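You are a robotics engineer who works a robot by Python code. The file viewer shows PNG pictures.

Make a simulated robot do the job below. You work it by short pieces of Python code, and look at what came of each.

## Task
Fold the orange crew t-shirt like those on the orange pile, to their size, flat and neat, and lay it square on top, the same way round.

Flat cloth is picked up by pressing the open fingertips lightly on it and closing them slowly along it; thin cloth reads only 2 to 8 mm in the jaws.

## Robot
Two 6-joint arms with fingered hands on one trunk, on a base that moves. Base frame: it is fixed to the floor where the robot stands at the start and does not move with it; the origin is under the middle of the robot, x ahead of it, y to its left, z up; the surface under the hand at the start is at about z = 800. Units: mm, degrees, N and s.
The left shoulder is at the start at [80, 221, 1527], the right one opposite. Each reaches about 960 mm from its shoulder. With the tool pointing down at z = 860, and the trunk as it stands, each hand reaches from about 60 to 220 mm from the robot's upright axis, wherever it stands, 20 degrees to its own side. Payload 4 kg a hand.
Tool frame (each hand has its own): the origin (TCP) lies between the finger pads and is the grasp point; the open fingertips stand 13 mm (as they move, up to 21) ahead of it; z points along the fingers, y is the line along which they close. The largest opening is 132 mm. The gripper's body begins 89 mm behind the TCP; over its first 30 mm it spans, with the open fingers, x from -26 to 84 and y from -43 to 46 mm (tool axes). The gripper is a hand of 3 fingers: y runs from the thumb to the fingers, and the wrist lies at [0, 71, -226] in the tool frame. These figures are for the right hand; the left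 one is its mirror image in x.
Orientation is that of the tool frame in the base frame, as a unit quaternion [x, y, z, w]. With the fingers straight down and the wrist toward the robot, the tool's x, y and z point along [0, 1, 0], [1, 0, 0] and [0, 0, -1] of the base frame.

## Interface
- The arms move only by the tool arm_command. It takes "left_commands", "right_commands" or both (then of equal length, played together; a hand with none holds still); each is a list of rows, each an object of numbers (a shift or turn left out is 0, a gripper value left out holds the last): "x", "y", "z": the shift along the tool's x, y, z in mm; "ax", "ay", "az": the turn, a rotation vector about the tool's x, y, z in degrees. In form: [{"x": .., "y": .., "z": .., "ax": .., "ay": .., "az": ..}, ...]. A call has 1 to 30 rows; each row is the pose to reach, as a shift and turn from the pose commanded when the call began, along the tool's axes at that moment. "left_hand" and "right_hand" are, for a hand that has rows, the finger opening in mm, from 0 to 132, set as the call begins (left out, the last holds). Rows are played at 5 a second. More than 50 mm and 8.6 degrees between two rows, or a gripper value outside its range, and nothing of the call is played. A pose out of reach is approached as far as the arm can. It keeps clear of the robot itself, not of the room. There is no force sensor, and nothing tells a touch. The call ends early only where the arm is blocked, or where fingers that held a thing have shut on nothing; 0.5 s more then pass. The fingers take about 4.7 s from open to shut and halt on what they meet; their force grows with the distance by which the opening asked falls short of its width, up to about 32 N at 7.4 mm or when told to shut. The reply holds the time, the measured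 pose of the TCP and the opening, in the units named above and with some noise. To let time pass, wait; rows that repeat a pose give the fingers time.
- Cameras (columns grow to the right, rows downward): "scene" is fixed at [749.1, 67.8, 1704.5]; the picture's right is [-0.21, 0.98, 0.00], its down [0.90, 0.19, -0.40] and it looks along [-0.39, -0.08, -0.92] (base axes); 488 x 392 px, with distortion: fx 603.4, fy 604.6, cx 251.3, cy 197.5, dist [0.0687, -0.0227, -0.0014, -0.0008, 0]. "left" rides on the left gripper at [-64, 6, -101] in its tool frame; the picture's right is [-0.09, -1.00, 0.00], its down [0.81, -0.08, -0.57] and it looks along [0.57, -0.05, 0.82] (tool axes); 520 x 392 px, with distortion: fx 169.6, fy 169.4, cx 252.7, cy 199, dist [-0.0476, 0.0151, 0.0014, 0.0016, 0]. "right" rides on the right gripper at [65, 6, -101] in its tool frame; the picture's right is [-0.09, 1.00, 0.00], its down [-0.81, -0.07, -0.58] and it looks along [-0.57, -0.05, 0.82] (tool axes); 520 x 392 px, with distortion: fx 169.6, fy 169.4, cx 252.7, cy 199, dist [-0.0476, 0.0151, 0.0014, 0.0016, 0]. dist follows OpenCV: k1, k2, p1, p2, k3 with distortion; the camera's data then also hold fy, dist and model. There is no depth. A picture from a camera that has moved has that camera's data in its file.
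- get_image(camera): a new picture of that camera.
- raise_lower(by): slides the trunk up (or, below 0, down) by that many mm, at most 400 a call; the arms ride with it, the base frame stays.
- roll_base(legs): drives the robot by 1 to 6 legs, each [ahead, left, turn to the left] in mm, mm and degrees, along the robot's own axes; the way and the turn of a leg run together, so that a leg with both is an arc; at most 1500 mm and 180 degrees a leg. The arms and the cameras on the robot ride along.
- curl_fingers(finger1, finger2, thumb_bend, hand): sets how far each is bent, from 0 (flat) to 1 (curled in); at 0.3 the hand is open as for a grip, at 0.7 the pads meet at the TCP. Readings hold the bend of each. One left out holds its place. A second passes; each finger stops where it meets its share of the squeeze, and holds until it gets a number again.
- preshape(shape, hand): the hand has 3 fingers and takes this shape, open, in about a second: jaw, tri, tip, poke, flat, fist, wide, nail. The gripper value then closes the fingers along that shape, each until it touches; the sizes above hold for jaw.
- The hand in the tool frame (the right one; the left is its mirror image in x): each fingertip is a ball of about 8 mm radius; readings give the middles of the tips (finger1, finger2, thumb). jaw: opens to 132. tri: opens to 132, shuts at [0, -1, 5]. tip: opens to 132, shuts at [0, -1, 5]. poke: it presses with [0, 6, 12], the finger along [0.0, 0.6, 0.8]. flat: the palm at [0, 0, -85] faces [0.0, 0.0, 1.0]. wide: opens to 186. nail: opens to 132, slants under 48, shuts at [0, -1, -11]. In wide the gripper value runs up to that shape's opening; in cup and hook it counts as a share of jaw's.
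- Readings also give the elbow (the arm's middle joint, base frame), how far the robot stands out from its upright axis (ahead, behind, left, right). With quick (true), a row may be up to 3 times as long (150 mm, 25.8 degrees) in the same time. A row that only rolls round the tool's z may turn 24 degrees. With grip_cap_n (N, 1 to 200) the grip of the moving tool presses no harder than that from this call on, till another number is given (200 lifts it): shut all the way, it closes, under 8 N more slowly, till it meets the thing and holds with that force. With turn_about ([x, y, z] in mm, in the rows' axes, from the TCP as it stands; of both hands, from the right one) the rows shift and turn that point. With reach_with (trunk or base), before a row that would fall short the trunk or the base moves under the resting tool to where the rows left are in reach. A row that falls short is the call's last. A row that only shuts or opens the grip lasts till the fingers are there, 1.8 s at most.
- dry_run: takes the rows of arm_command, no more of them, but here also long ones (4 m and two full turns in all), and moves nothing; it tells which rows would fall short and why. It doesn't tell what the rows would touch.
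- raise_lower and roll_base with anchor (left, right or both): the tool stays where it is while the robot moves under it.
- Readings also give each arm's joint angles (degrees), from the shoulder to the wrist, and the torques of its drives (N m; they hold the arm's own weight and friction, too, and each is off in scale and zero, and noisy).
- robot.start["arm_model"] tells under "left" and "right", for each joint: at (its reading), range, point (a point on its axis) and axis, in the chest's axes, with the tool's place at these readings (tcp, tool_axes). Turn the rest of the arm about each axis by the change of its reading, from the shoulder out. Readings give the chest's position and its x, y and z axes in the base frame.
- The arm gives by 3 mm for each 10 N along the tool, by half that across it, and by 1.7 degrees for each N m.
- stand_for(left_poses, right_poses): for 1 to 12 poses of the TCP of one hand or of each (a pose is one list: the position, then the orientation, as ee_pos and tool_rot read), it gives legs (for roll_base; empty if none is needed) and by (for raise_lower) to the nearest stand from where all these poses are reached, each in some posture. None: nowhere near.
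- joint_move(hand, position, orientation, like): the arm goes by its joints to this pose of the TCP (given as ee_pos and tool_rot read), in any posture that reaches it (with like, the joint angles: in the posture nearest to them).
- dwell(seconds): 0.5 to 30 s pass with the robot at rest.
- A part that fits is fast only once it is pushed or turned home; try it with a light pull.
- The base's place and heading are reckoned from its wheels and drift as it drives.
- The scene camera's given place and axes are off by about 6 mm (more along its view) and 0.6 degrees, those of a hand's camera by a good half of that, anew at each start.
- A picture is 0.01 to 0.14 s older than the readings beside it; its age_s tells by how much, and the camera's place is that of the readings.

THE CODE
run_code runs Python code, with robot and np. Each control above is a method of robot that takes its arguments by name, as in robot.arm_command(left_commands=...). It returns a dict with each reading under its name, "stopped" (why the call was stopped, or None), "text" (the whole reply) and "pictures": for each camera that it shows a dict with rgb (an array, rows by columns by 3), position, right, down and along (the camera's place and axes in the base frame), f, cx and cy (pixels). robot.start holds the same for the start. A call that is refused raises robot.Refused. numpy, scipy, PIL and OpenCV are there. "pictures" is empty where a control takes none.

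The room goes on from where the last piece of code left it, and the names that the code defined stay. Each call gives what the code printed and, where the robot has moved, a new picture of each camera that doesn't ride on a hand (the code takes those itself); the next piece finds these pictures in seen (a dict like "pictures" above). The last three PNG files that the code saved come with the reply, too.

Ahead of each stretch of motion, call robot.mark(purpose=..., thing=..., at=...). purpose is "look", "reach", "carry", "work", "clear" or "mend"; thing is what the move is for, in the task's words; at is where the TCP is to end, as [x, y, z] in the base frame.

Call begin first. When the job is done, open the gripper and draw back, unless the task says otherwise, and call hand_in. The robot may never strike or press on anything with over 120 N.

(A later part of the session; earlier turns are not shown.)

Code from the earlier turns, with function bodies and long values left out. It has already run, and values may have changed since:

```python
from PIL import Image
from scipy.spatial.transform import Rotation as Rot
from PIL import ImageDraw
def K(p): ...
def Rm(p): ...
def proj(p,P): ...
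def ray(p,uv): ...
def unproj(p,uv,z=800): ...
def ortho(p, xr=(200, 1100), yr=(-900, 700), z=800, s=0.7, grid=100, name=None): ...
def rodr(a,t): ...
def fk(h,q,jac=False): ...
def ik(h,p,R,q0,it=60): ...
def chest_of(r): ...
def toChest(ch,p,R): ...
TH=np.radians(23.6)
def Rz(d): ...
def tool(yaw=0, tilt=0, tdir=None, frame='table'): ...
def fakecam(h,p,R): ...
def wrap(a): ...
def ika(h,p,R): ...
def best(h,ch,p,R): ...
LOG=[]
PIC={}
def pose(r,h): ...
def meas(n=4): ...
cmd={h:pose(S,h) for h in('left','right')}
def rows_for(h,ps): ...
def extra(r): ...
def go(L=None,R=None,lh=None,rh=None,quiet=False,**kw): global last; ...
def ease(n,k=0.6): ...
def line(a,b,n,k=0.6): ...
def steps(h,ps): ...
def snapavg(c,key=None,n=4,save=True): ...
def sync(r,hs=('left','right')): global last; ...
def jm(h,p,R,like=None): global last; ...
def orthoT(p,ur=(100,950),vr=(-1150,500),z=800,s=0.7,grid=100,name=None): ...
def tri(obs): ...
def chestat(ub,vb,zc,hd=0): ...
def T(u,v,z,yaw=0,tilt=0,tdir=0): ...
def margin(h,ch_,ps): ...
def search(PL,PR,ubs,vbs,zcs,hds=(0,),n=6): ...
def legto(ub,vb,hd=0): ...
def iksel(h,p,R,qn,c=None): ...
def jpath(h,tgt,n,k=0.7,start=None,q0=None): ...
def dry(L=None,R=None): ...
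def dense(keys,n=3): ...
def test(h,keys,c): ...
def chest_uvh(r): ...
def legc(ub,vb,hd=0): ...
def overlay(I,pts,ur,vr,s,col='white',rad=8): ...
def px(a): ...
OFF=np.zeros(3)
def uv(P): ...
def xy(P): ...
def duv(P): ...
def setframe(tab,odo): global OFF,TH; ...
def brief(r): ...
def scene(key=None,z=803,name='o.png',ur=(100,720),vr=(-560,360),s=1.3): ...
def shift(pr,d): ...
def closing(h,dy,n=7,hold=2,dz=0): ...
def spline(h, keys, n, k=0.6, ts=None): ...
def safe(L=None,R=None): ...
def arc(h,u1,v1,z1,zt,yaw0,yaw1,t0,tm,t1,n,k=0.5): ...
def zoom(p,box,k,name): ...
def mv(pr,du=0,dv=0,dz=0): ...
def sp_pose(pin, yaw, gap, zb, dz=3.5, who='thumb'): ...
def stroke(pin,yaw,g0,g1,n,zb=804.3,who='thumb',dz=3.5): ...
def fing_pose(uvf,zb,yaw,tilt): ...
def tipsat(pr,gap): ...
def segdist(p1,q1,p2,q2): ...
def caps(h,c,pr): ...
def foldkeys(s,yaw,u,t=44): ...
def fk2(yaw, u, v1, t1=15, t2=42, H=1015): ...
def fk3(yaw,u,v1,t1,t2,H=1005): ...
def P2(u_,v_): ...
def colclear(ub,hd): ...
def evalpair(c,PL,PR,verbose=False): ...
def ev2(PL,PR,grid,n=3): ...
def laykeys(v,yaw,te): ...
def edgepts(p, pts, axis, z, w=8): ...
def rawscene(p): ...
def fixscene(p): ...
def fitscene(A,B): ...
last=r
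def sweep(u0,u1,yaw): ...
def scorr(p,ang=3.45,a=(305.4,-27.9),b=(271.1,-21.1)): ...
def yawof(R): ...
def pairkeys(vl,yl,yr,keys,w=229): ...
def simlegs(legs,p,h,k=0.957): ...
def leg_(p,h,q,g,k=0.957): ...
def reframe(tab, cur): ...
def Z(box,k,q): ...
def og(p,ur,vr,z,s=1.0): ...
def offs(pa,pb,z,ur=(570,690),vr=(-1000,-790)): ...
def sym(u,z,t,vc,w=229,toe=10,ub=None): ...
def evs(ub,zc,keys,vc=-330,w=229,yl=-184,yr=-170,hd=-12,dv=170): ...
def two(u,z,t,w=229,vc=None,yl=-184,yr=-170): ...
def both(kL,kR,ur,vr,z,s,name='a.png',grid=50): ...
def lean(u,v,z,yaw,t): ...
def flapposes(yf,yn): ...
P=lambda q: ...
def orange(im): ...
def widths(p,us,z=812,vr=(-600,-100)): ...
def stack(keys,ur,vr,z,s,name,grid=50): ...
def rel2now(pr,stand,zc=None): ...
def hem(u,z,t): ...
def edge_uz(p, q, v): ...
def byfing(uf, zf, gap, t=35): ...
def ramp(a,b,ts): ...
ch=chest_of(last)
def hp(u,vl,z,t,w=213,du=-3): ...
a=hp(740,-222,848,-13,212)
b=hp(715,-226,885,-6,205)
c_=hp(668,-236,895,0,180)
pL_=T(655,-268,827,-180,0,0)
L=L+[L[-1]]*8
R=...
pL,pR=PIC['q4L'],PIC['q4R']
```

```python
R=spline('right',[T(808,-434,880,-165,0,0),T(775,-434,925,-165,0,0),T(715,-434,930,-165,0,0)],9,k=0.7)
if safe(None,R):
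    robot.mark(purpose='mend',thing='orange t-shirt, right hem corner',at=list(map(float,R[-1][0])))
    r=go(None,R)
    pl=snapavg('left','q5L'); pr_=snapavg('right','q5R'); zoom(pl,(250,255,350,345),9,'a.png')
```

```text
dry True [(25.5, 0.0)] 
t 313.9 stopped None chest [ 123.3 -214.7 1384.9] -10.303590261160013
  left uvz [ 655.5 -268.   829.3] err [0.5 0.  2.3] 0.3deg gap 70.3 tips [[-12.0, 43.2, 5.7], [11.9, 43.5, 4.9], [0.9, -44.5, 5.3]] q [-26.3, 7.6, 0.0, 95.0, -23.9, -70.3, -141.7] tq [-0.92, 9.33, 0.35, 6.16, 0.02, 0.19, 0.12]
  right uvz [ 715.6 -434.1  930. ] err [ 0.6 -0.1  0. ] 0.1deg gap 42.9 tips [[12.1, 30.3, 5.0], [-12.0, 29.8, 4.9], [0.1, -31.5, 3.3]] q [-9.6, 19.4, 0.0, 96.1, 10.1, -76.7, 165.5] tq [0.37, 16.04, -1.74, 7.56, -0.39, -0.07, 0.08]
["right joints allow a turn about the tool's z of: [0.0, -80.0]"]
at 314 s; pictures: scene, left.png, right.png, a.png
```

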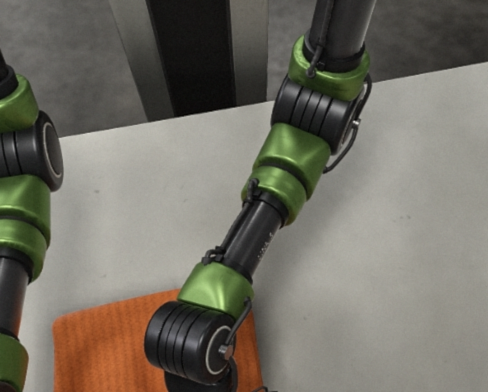

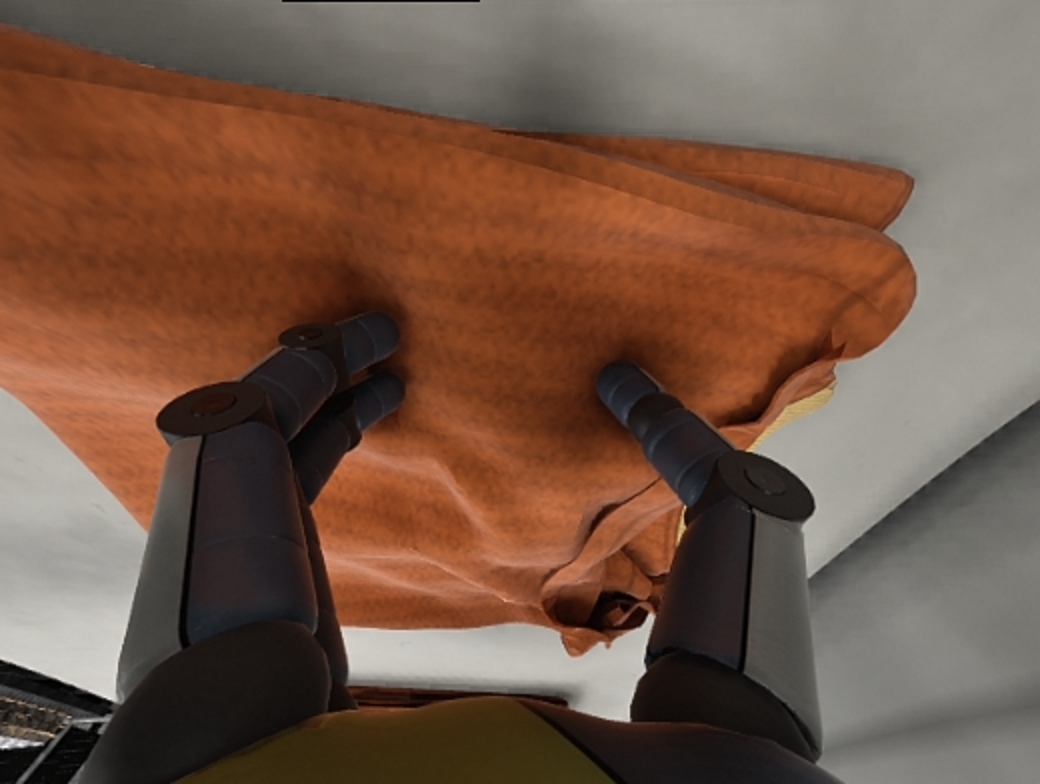

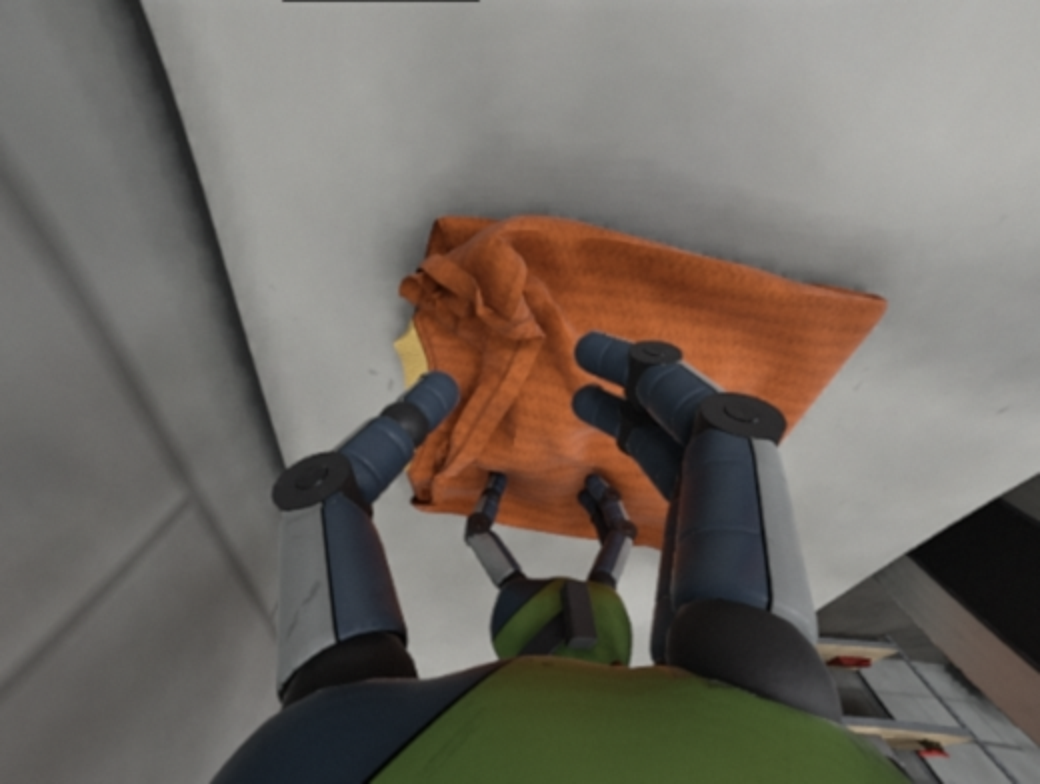

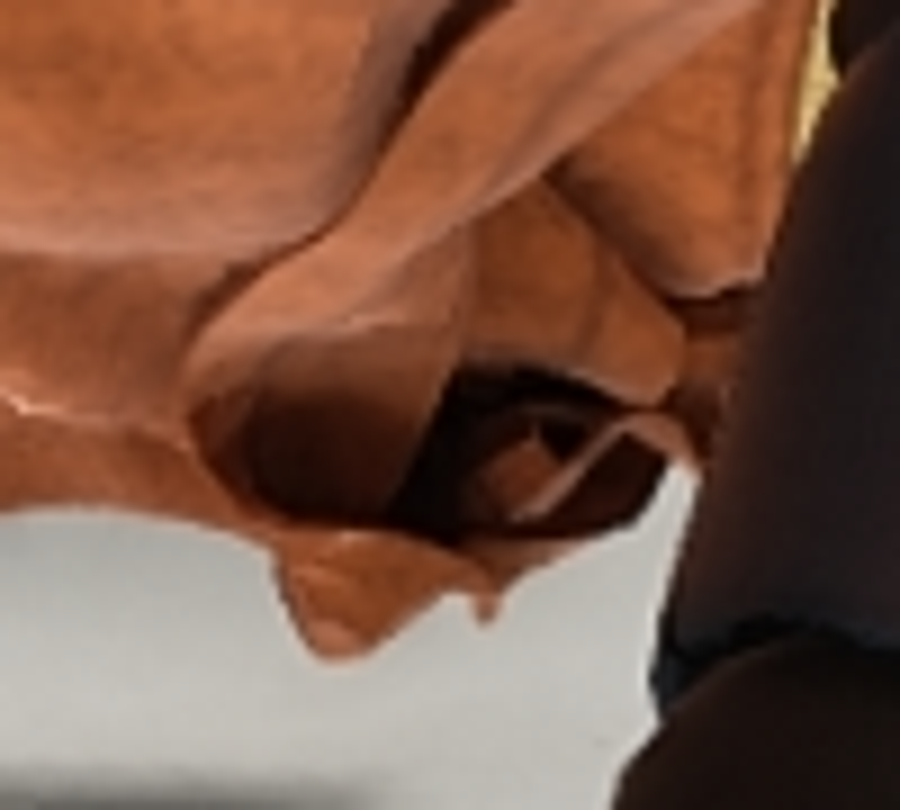

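```python
pR=snapavg('right','q5R',n=8,save=False); pL=PIC['q5L']
zoom(pR,(185,98,305,208),8,'a.png')
ims=[orthoT(PIC['q5R'],ur=(640,810),vr=(-490,-300),z=z,s=2.7,grid=20) for z in(812,840)]
W,H=ims[0].size; I=Image.new('RGB',(2*W,H))
for i,m in enumerate(ims): I.paste(m,(i*W,0))
I.save('b.png')
ZL=lambda x,y:(250+x/9-.5,255+y/9-.5)
for nm,a,b in(('hump top',ZL(335,655),P((521,268))),('hump top2',ZL(335,655),P((500,300))),('small tip',ZL(487,618),P((478,300))),('base hem fold',ZL(182,390),P((542,336))),('flap corner',ZL(680,380),P((402,290)))):
    print(nm,tri([(pL,a),(pR,b)]))
```

```text
hump top (array([ 713.8, -453.9,  851.3]), [np.float64(3.1), np.float64(3.1)])
hump top2 (array([ 716.1, -438.6,  855.7]), [np.float64(3.0), np.float64(3.0)])
small tip (array([ 731.8, -434.3,  852.3]), [np.float64(1.4), np.float64(1.4)])
base hem fold (array([ 689.2, -412.2,  834.5]), [np.float64(0.7), np.float64(0.7)])
flap corner (array([ 772.7, -426.1,  824.8]), [np.float64(5.2), np.float64(5.2)])
at 314 s; pictures: a.png, b.png
```

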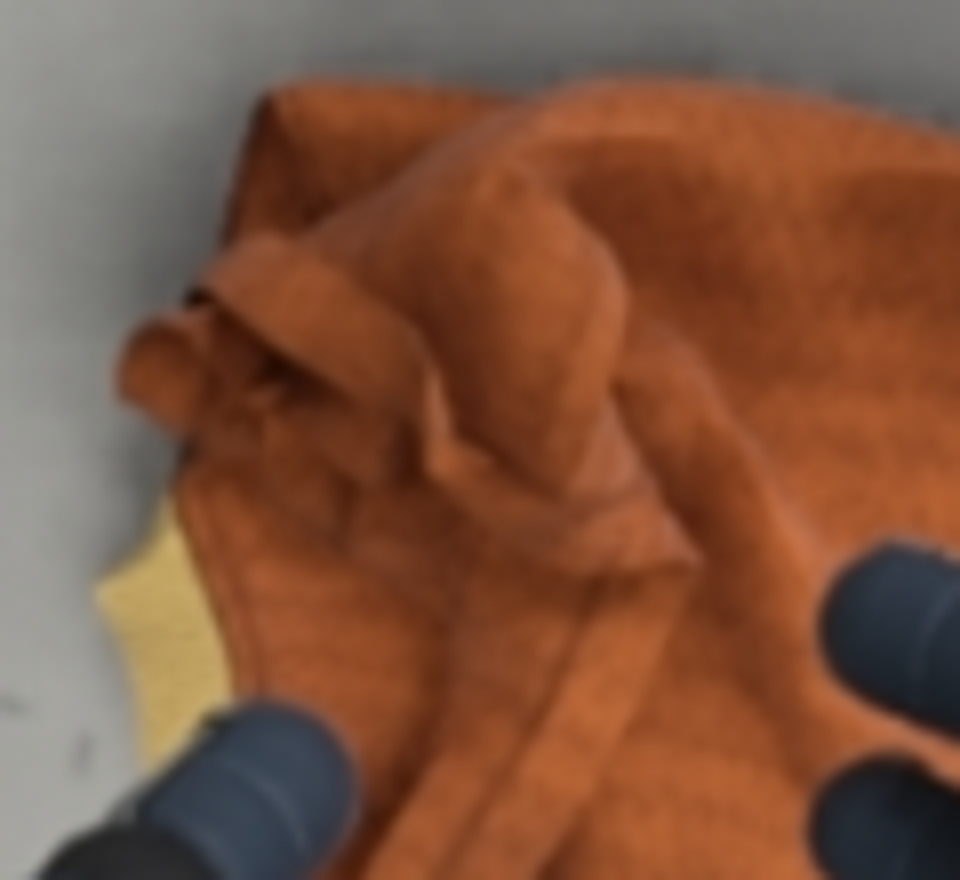

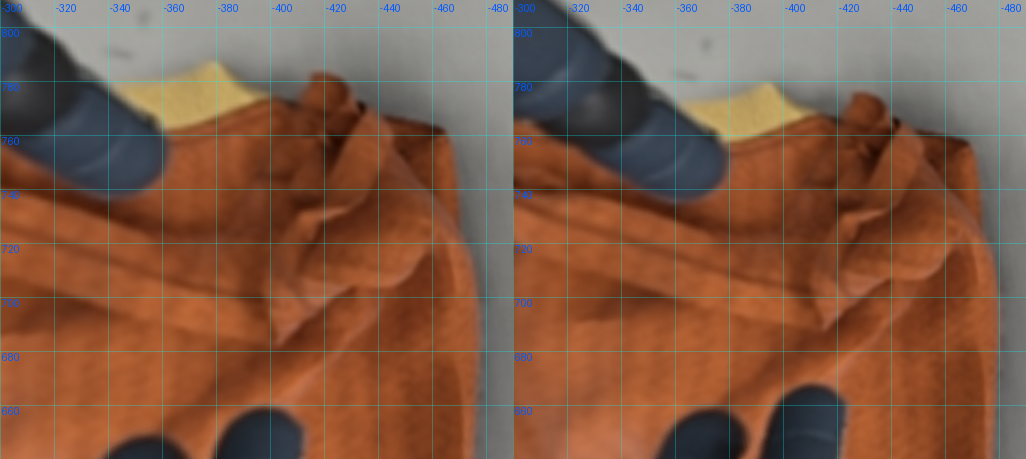

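```python
pL2=T(600,-266,827,-180,0,0)
L=spline('left',[T(650,-268,858,-180,0,0),T(606,-266,858,-180,0,0),pL2],8,k=0.6)
def rs(u,v,z): 
    p,R=T(u,v,z,-166,20,0); return p,Rot.from_rotvec(np.radians(6)*(Rz(np.degrees(TH))@np.array([1.,0,0]))).as_matrix()@R
R=spline('right',[rs(680,-414,885),rs(682,-411,842)],8,k=0.6)
R2=line(R[-1],rs(806,-416,839.5),12,0.5)
L=L+[L[-1]]*12; R=R+R2
print(evalpair(ch,L,R)); print(tipsat(R[7],50),tipsat(R[-1],50))
if safe(L,R):
    robot.mark(purpose='mend',thing='orange t-shirt, turned-back hem stroked flat',at=list(map(float,R[-1][0])))
    r=go(L,R,rh=50)
    pl=snapavg('left','q6L'); pr_=snapavg('right','q6R')
```

```text
(6.4, 55, 140, 65, 76)
[[ 655.9 -429.1  825.2]
 [ 650.4 -405.7  825.7]
 [ 714.4 -403.6  850.3]] [[ 779.9 -434.1  822.7]
 [ 774.4 -410.7  823.2]
 [ 838.4 -408.6  847.8]]
dry True [(19.6, 0.0), (22.0, 4.4)] 
t 318.5 stopped None chest [ 123.2 -214.8 1384.9] -10.303590261160013
  left uvz [ 600.  -265.6  827.8] err [-0.   0.4  0.8] 0.1deg gap 69.5 tips [[-11.8, 43.7, 5.3], [11.9, 43.5, 4.9], [-0.4, -43.8, 4.3]] q [-31.0, 0.8, 0.0, 102.9, -26.3, -73.2, -137.9] tq [-0.61, 7.6, -0.1, 6.87, -0.17, 0.18, 0.06]
  right uvz [ 806.4 -416.3  839.8] err [ 0.4 -0.3  0.3] 0.2deg gap 49.4 tips [[11.8, 32.5, 5.1], [-11.4, 33.5, 4.7], [-0.2, -34.1, 3.8]] q [-9.6, 19.2, 0.0, 74.4, 21.9, -35.5, 155.8] tq [0.25, 16.67, -1.87, 7.98, -0.36, 0.21, 0.03]
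["left joints allow a turn about the tool's z of: [30.0, -70.0]", "right joints allow a turn about the tool's z of: [0.0, -340.0]"]
at 319 s; pictures: scene, left.png, right.png
```

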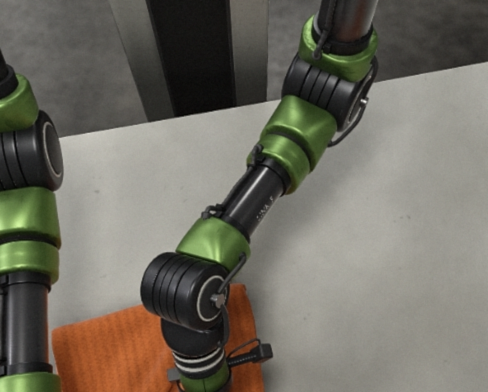

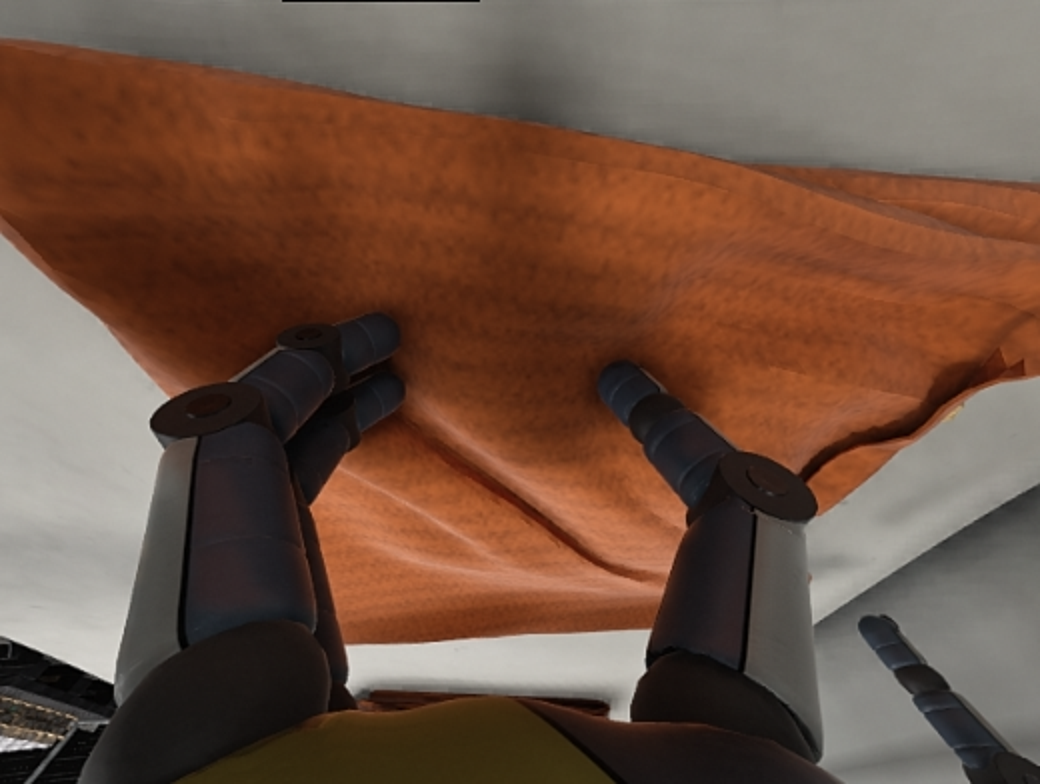

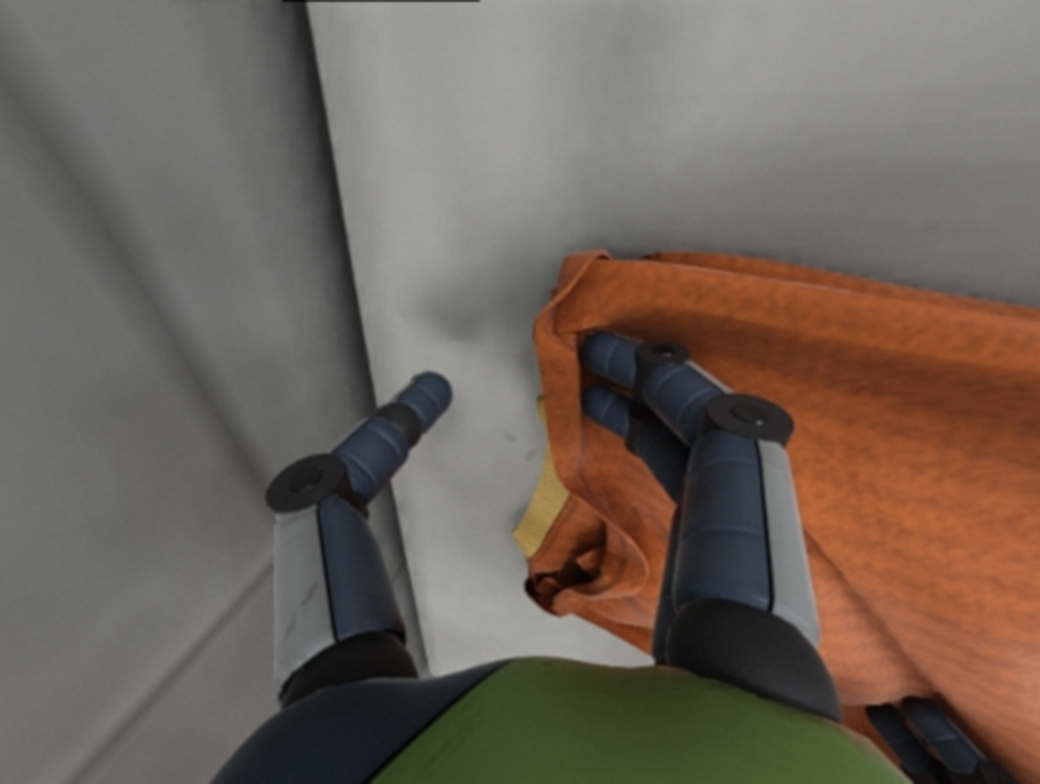

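```python
L=spline('left',[T(604,-262,875,-180,0,0),T(660,-235,925,-180,0,0),T(725,-218,935,-180,-3,0)],11,k=0.7)
R=spline('right',[rs(796,-416,880),T(735,-405,935,-165,8,0),T(640,-385,935,-163,0,0)],11,k=0.7)
print(evalpair(ch,L,R))
if safe(L,R):
    robot.mark(purpose='work',thing='orange t-shirt, right sleeve ridge to be pressed flat',at=list(map(float,R[-1][0])))
    r=go(L,R,rh=70,lh=44)
    pl=snapavg('left','q7L'); pr_=snapavg('right','q7R'); both('q7L','q7R',(420,830),(-540,-120),818,1.25)
```

```text
(2.2, 61, 141, 68, 86)
dry True [(28.1, 0.9), (24.1, 3.7)] 
t 320.2 stopped stopped in row 5 (left hand): the held thing left the tool; the commanded pose is now the measured one chest [ 123.6 -214.5 1384.8] -10.303590261160013
  left uvz [ 620.7 -252.   900.3] err [-104.3  -34.   -34.7] 2.8deg gap 43.7 tips [[-12.4, 30.0, 5.1], [11.5, 29.4, 5.0], [0.7, -30.8, 3.4]] q [-27.5, 4.4, 0.0, 111.1, -23.3, -82.7, -146.1] tq [-0.46, 10.62, 0.26, 7.71, -0.27, 0.41, 0.06]
  right uvz [ 765.5 -411.1  921.4] err [125.5 -26.1 -13.6] 13.9deg gap 69.9 tips [[12.2, 43.5, 4.6], [-12.0, 42.7, 4.3], [-0.2, -44.4, 3.9]] q [-11.3, 17.9, 0.0, 92.8, 11.8, -58.3, 165.2] tq [-0.24, 15.92, -1.82, 8.48, -0.44, 0.14, 0.09]
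["left joints allow a turn about the tool's z of: [20.0, -60.0]", "right joints allow a turn about the tool's z of: [0.0, -110.0]", 'stopped in row 5 (left hand): the held thing left the tool; the commanded pose is now the measured one']
at 320 s; pictures: scene, left.png, right.png, a.png
```

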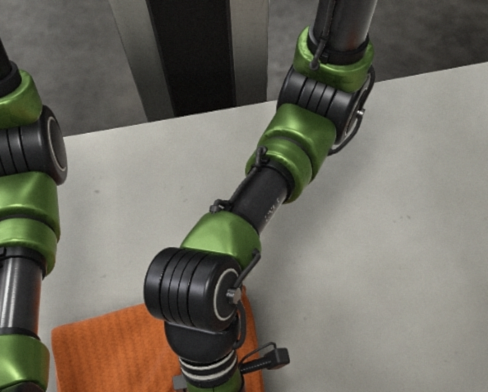

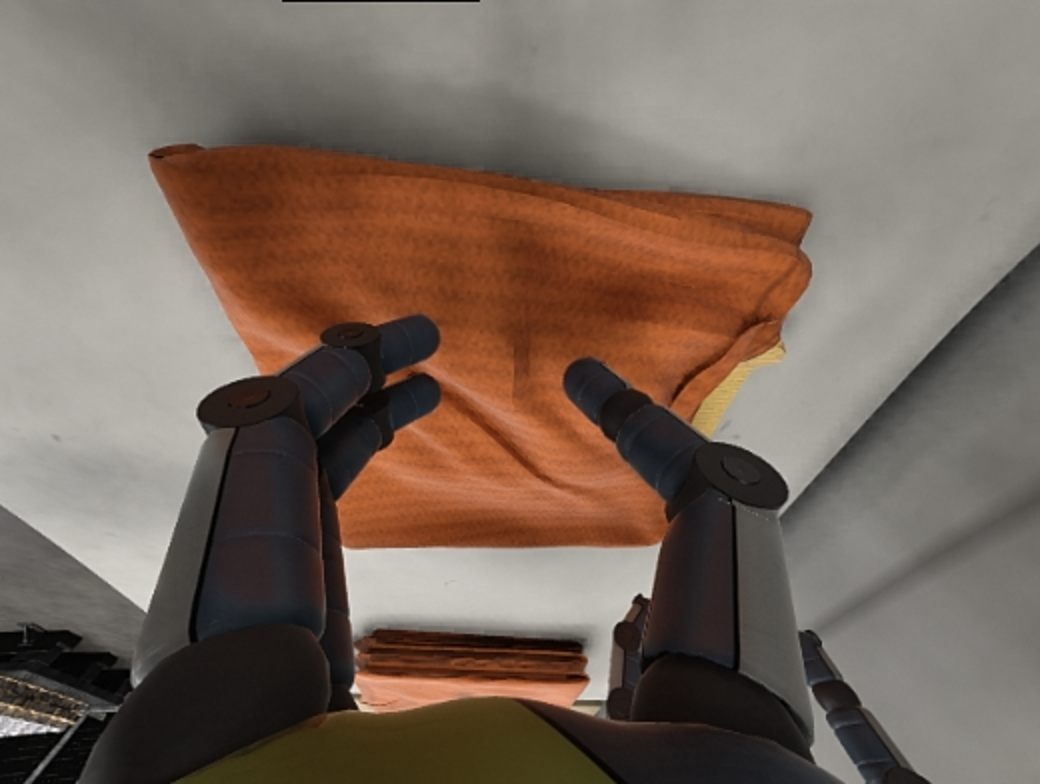

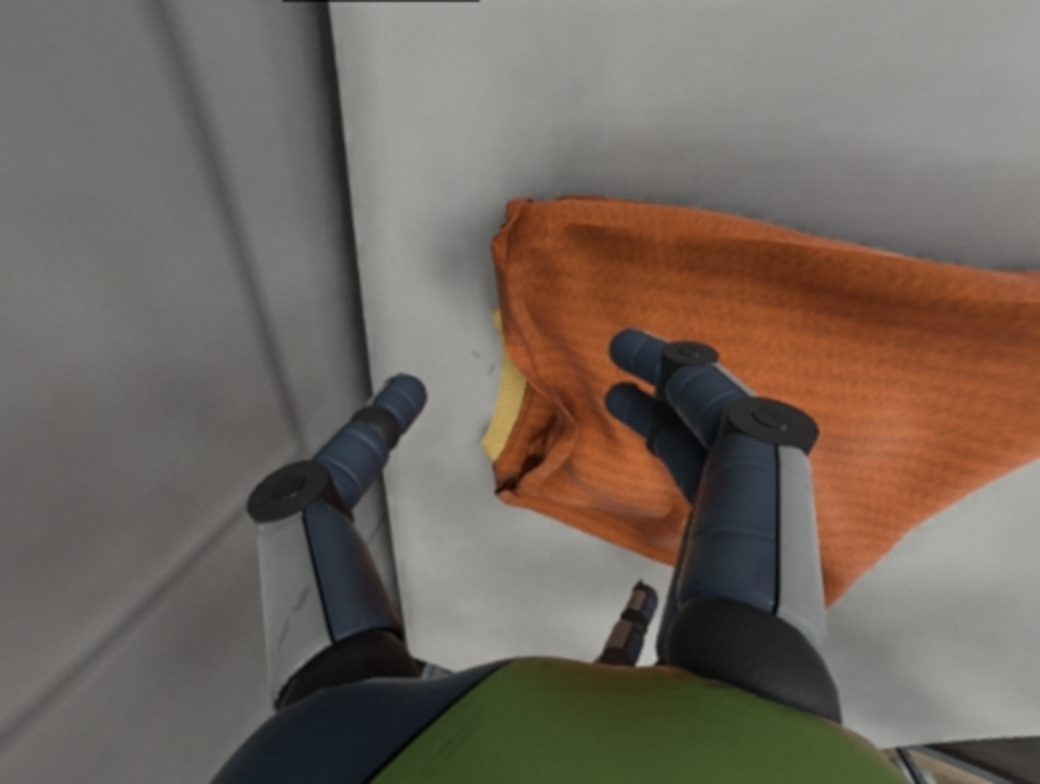

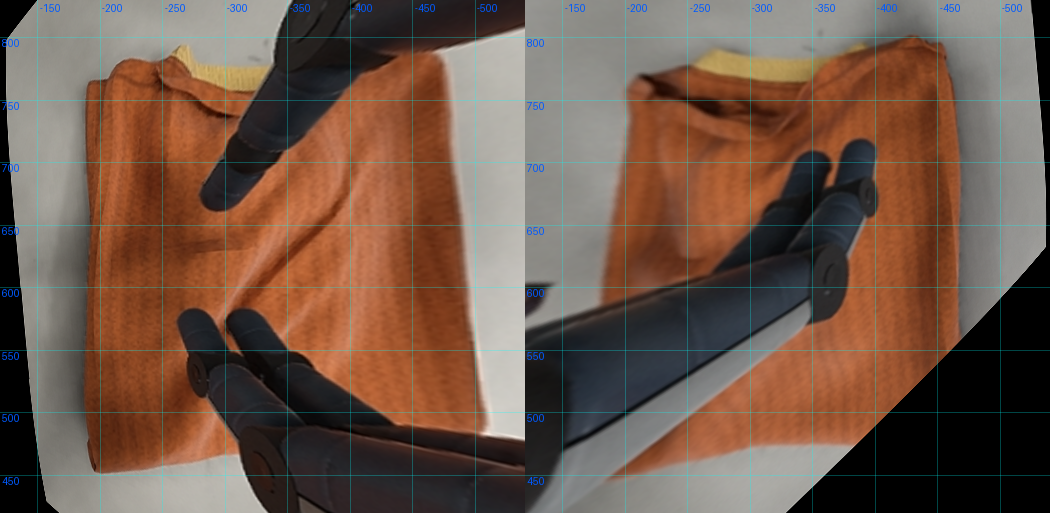

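```python
import inspect
sync(last)
print(TH,OFF)
```

```text
0.4477325427981873 [-19.5 -16.    0. ]
at 320 s; pictures: none, as the robot has not moved
```

```python
brief(last)
p=snapavg('scene','s_now',n=6,save=False)
orthoT(p,ur=(380,880),vr=(-580,-80),z=815,s=2.0,grid=50,name='a.png')
pl=snapavg('left','l_now'); pr=snapavg('right','r_now')
```

```text
t 320.2 stopped stopped in row 5 (left hand): the held thing left the tool; the commanded pose is now the measured one chest [ 123.6 -214.5 1384.8] -10.303590261160013
  left uvz [ 620.7 -252.   900.3] err [0. 0. 0.] 0.0deg gap 43.7 tips [[-12.4, 30.0, 5.1], [11.5, 29.4, 5.0], [0.7, -30.8, 3.4]] q [-27.5, 4.4, 0.0, 111.1, -23.3, -82.7, -146.1] tq [-0.46, 10.62, 0.26, 7.71, -0.27, 0.41, 0.06]
  right uvz [ 765.5 -411.1  921.4] err [0. 0. 0.] 0.0deg gap 69.9 tips [[12.2, 43.5, 4.6], [-12.0, 42.7, 4.3], [-0.2, -44.4, 3.9]] q [-11.3, 17.9, 0.0, 92.8, 11.8, -58.3, 165.2] tq [-0.24, 15.92, -1.82, 8.48, -0.44, 0.14, 0.09]
at 320 s; pictures: a.png, left.png, right.png
```

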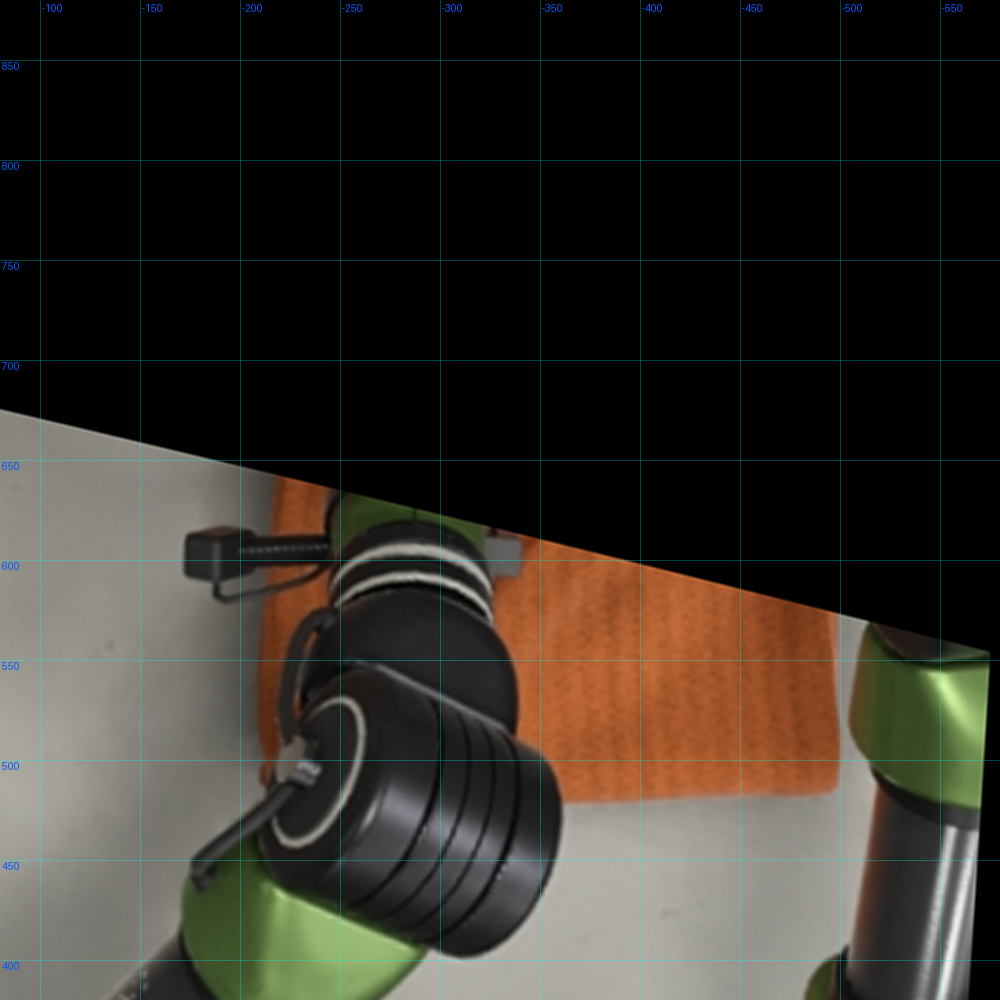

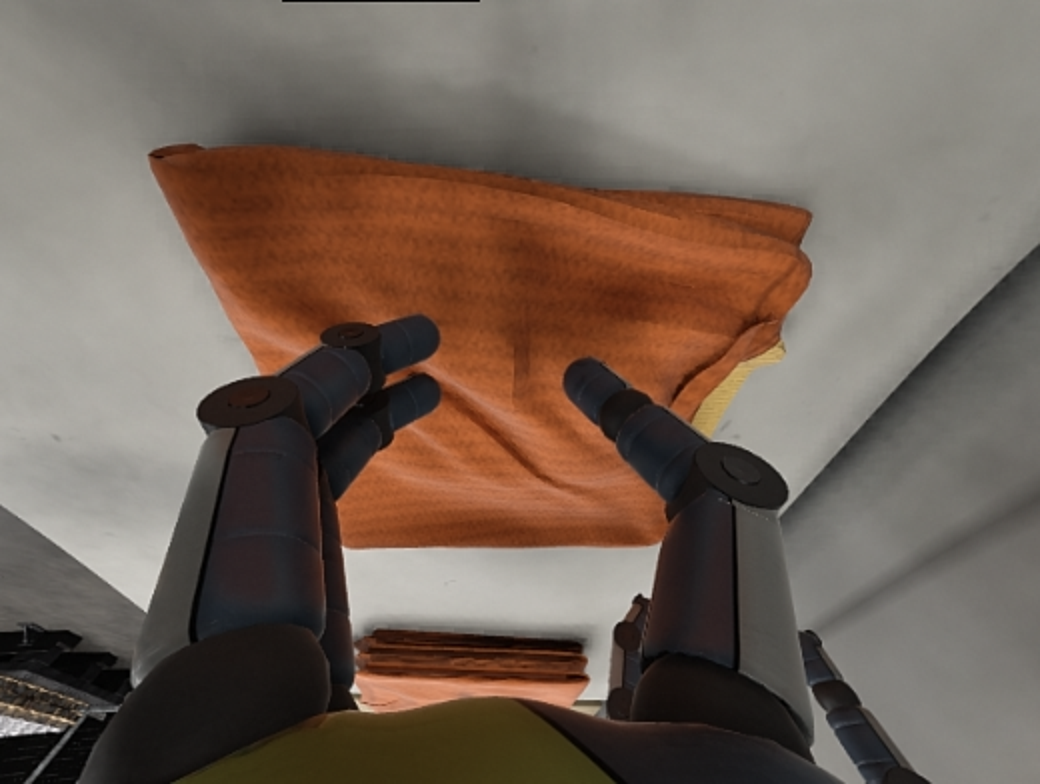

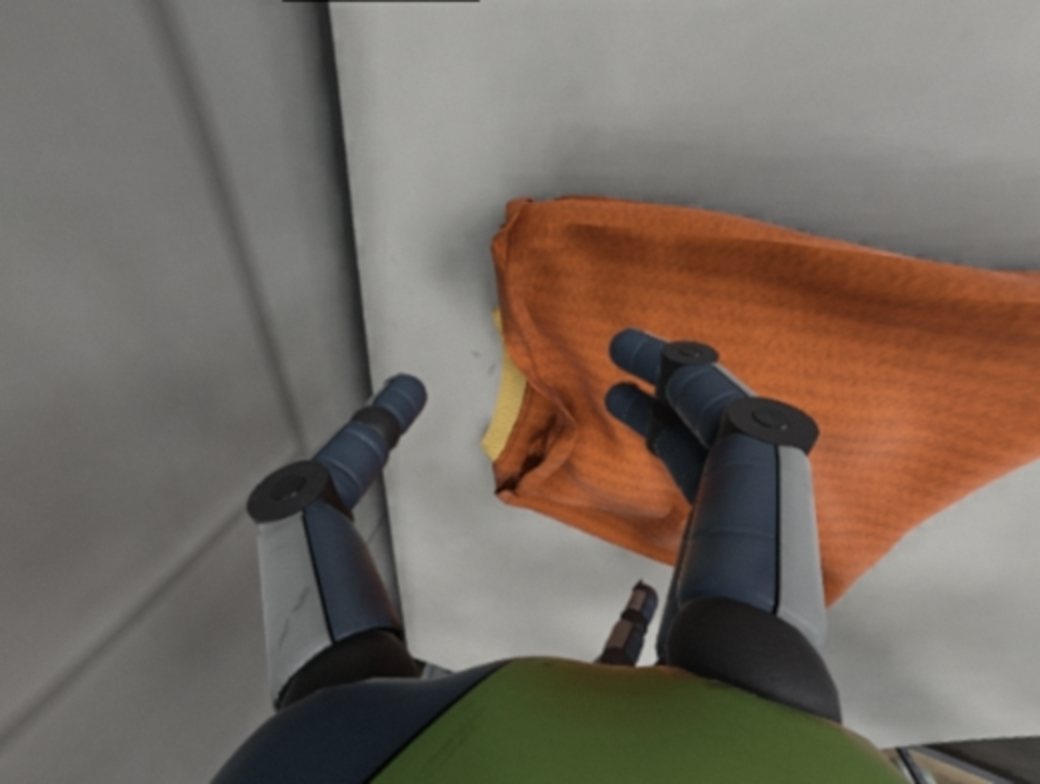

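```python
both('l_now','r_now',(400,880),(-540,-120),815,1.6,name='a.png')
zoom_=Image.fromarray(PIC['r_now']['rgb']).crop((220,80,380,280)).resize((960,1200),Image.BICUBIC); zoom_.save('b.png')
zoom_=Image.fromarray(PIC['l_now']['rgb']).crop((280,80,430,280)).resize((900,1200),Image.BICUBIC); zoom_.save('c.png')
```

```text
at 320 s; pictures: a.png, b.png, c.png
```

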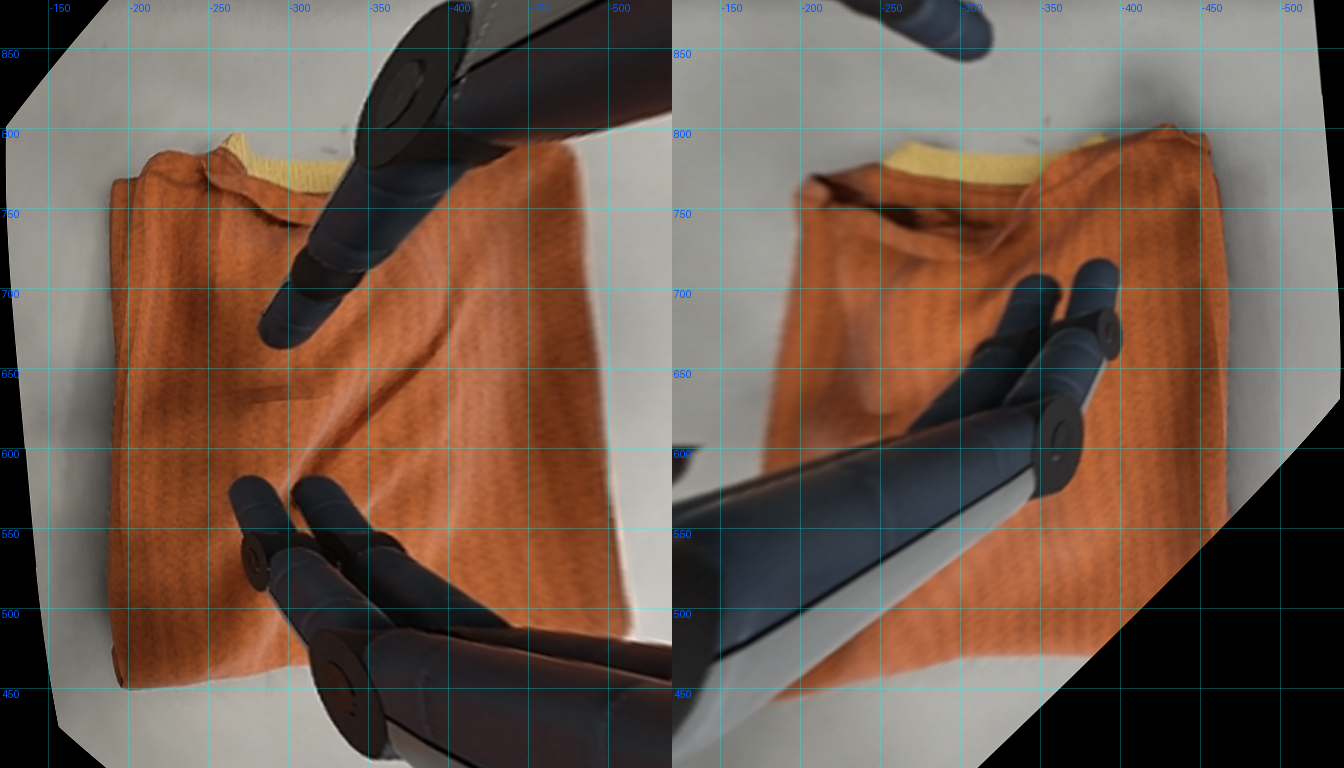

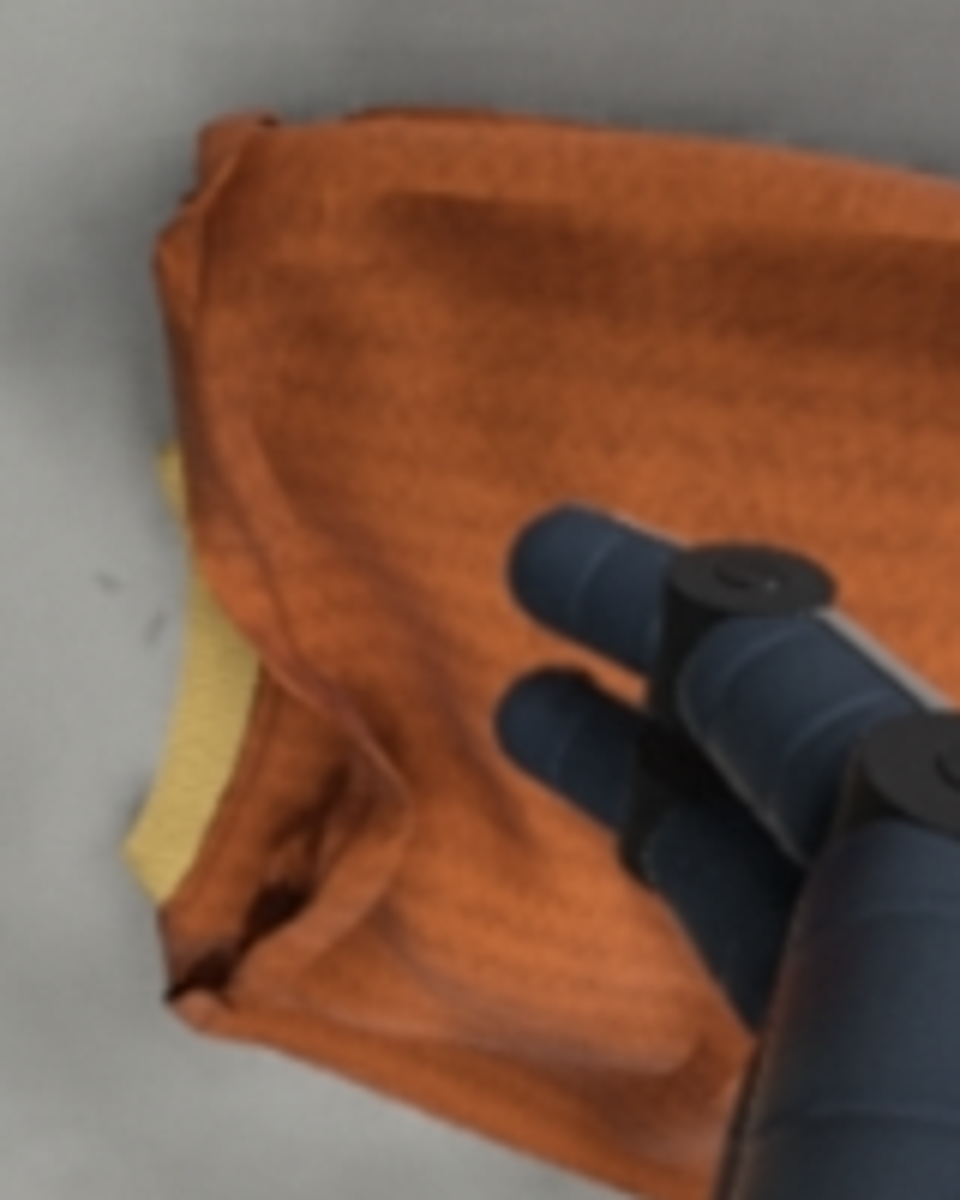

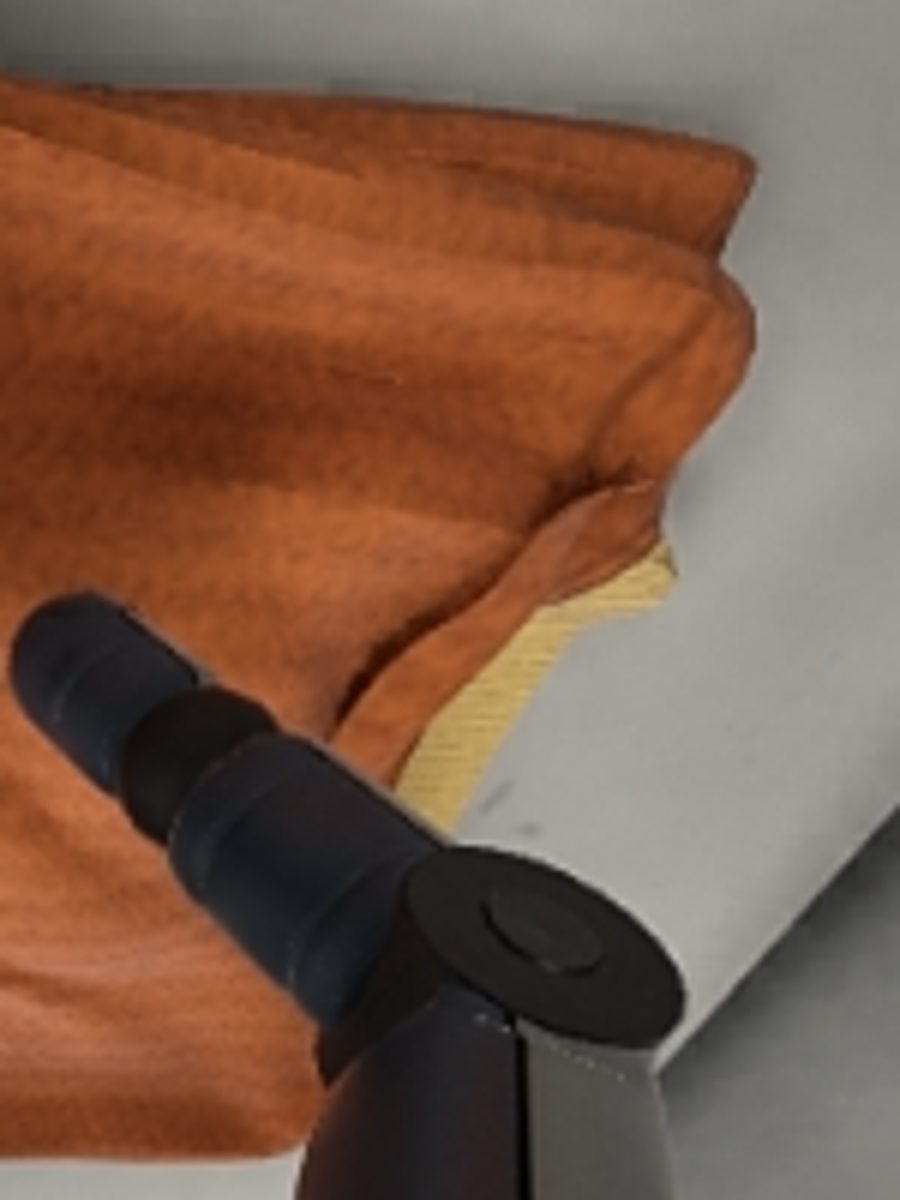

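```python
print(list(PIC.keys())[-45:])
for r in LOG[-30:]:
    try: print(r['time'], np.round(uv(pose(r,'left')[0])), r['left_finger_gap'], np.round(uv(pose(r,'right')[0])), r['right_finger_gap'])
    except Exception as e: print('x')
```

```text
['n8L', 'n8R', 'n9L', 'n9R', 'n9S', 'o1L', 'o1R', 'o2L', 'o2R', 'o3L', 'o3R', 'o3S', 'p0L', 'p0R', 'p1L', 'p1R', 'p1S', 'p2L', 'p2R', 'p3L', 'p3R', 'p4L', 'p4R', 'p5L', 'p5R', 'p6L', 'p6R', 'p6S', 'q1L', 'q1R', 'q2L', 'q2R', 'q3L', 'q3R', 'q4L', 'q4R', 'q5L', 'q5R', 'q6L', 'q6R', 'q7L', 'q7R', 's_now', 'l_now', 'r_now']
226.7 [ 297. -178.  983.] 0.0 [ 296. -525.  984.] 0.0
229.7 [ 146. -178.  833.] 0.0 [ 145. -525.  833.] 0.0
235.9 [ 309. -206. 1011.] 25.8 [ 309. -496. 1011.] 27.7
238.5 [ 494. -561. 1010.] 25.8 [ 442. -847. 1010.] 27.7
243.1 [ 664. -435.  886.] 39.5 [ 163. -525.  896.] 32.7
244.6 [ 652. -442.  827.] 39.5 [ 152. -531.  829.] 32.7
247.0 [ 652. -442.  827.] 0.0 [ 152. -531.  828.] 0.0
251.4 [ 652. -378.  832.] 0.0 [ 145. -418.  834.] 0.0
257.9 [ 644. -411.  885.] 39.5 [ 170. -377.  883.] 29.3
259.8 [ 644. -250.  885.] 39.5 [ 169. -217.  883.] 29.3
261.4 [ 662. -264.  823.] 55.1 [ 158. -219.  819.] 29.3
264.3 [ 661. -278.  823.] 0.0 [ 158. -210.  819.] 0.0
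266.0 [ 662. -281.  842.] 0.0 [ 156. -223.  850.] 0.0
272.9 [ 662. -286.  843.] 0.0 [ 153. -267.  868.] 0.0
274.7 [ 663. -294.  828.] 0.0 [ 151. -310.  837.] 0.0
280.8 [ 350. -424.  924.] 30.4 [ 316. -619.  924.] 30.8
283.3 [ 172. -234.  924.] 30.4 [ 176. -432.  924.] 30.8
286.9 [ 139. -220.  815.] 35.7 [ 139. -438.  816.] 36.5
288.0 [ 144. -220.  806.] 35.7 [ 143. -438.  806.] 36.5
289.8 [ 167. -220.  823.] 65.7 [ 167. -438.  824.] 65.4
293.0 [ 139. -219.  815.] 0.0 [ 138. -437.  816.] 0.0
295.9 [ 290. -220.  992.] 0.0 [ 290. -438.  993.] 0.0
300.8 [ 663. -218.  992.] 0.0 [ 666. -436.  993.] 0.0
304.7 [ 745. -222.  837.] 0.0 [ 743. -434.  837.] 0.0
307.7 [ 667. -235.  896.] 70.7 [ 665. -416.  895.] 70.3
311.4 [ 655. -268.  829.] 69.9 [ 803. -434.  838.] 42.9
313.9 [ 656. -268.  829.] 70.3 [ 716. -434.  930.] 42.9
318.5 [ 600. -266.  828.] 69.5 [ 806. -416.  840.] 49.4
320.2 [ 621. -252.  900.] 43.7 [ 765. -411.  921.] 69.9
320.2 [ 621. -252.  900.] 43.7 [ 765. -411.  921.] 69.9
at 320 s; pictures: none, as the robot has not moved
```

```python
def grid_(keys,ur,vr,z,s,name,nc=4):
    ims=[orthoT(PIC[k],ur=ur,vr=vr,z=z,s=s,grid=50) for k in keys]
    W,H=ims[0].size; nr=(len(ims)+nc-1)//nc; I=Image.new('RGB',(W*nc,H*nr))
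    for i,m in enumerate(ims):
        ImageDraw.Draw(m).text((W//2,H-14),keys[i],fill=(255,0,0)); I.paste(m,((i%nc)*W,(i//nc)*H))
    I.save(name)
grid_(['q1L','q1R','q2L','q2R','q3L','q3R','q4L','q4R'],(380,860),(-530,-130),812,1.0,'a.png')
grid_(['q5L','q5R','q6L','q6R','q7L','q7R','l_now','r_now'],(380,860),(-530,-130),812,1.0,'b.png')
grid_(['p1L','p1R','p6S','p1S'],(100,860),(-530,-130),808,1.0,'c.png')
```

```text
at 320 s; pictures: a.png, b.png, c.png
```

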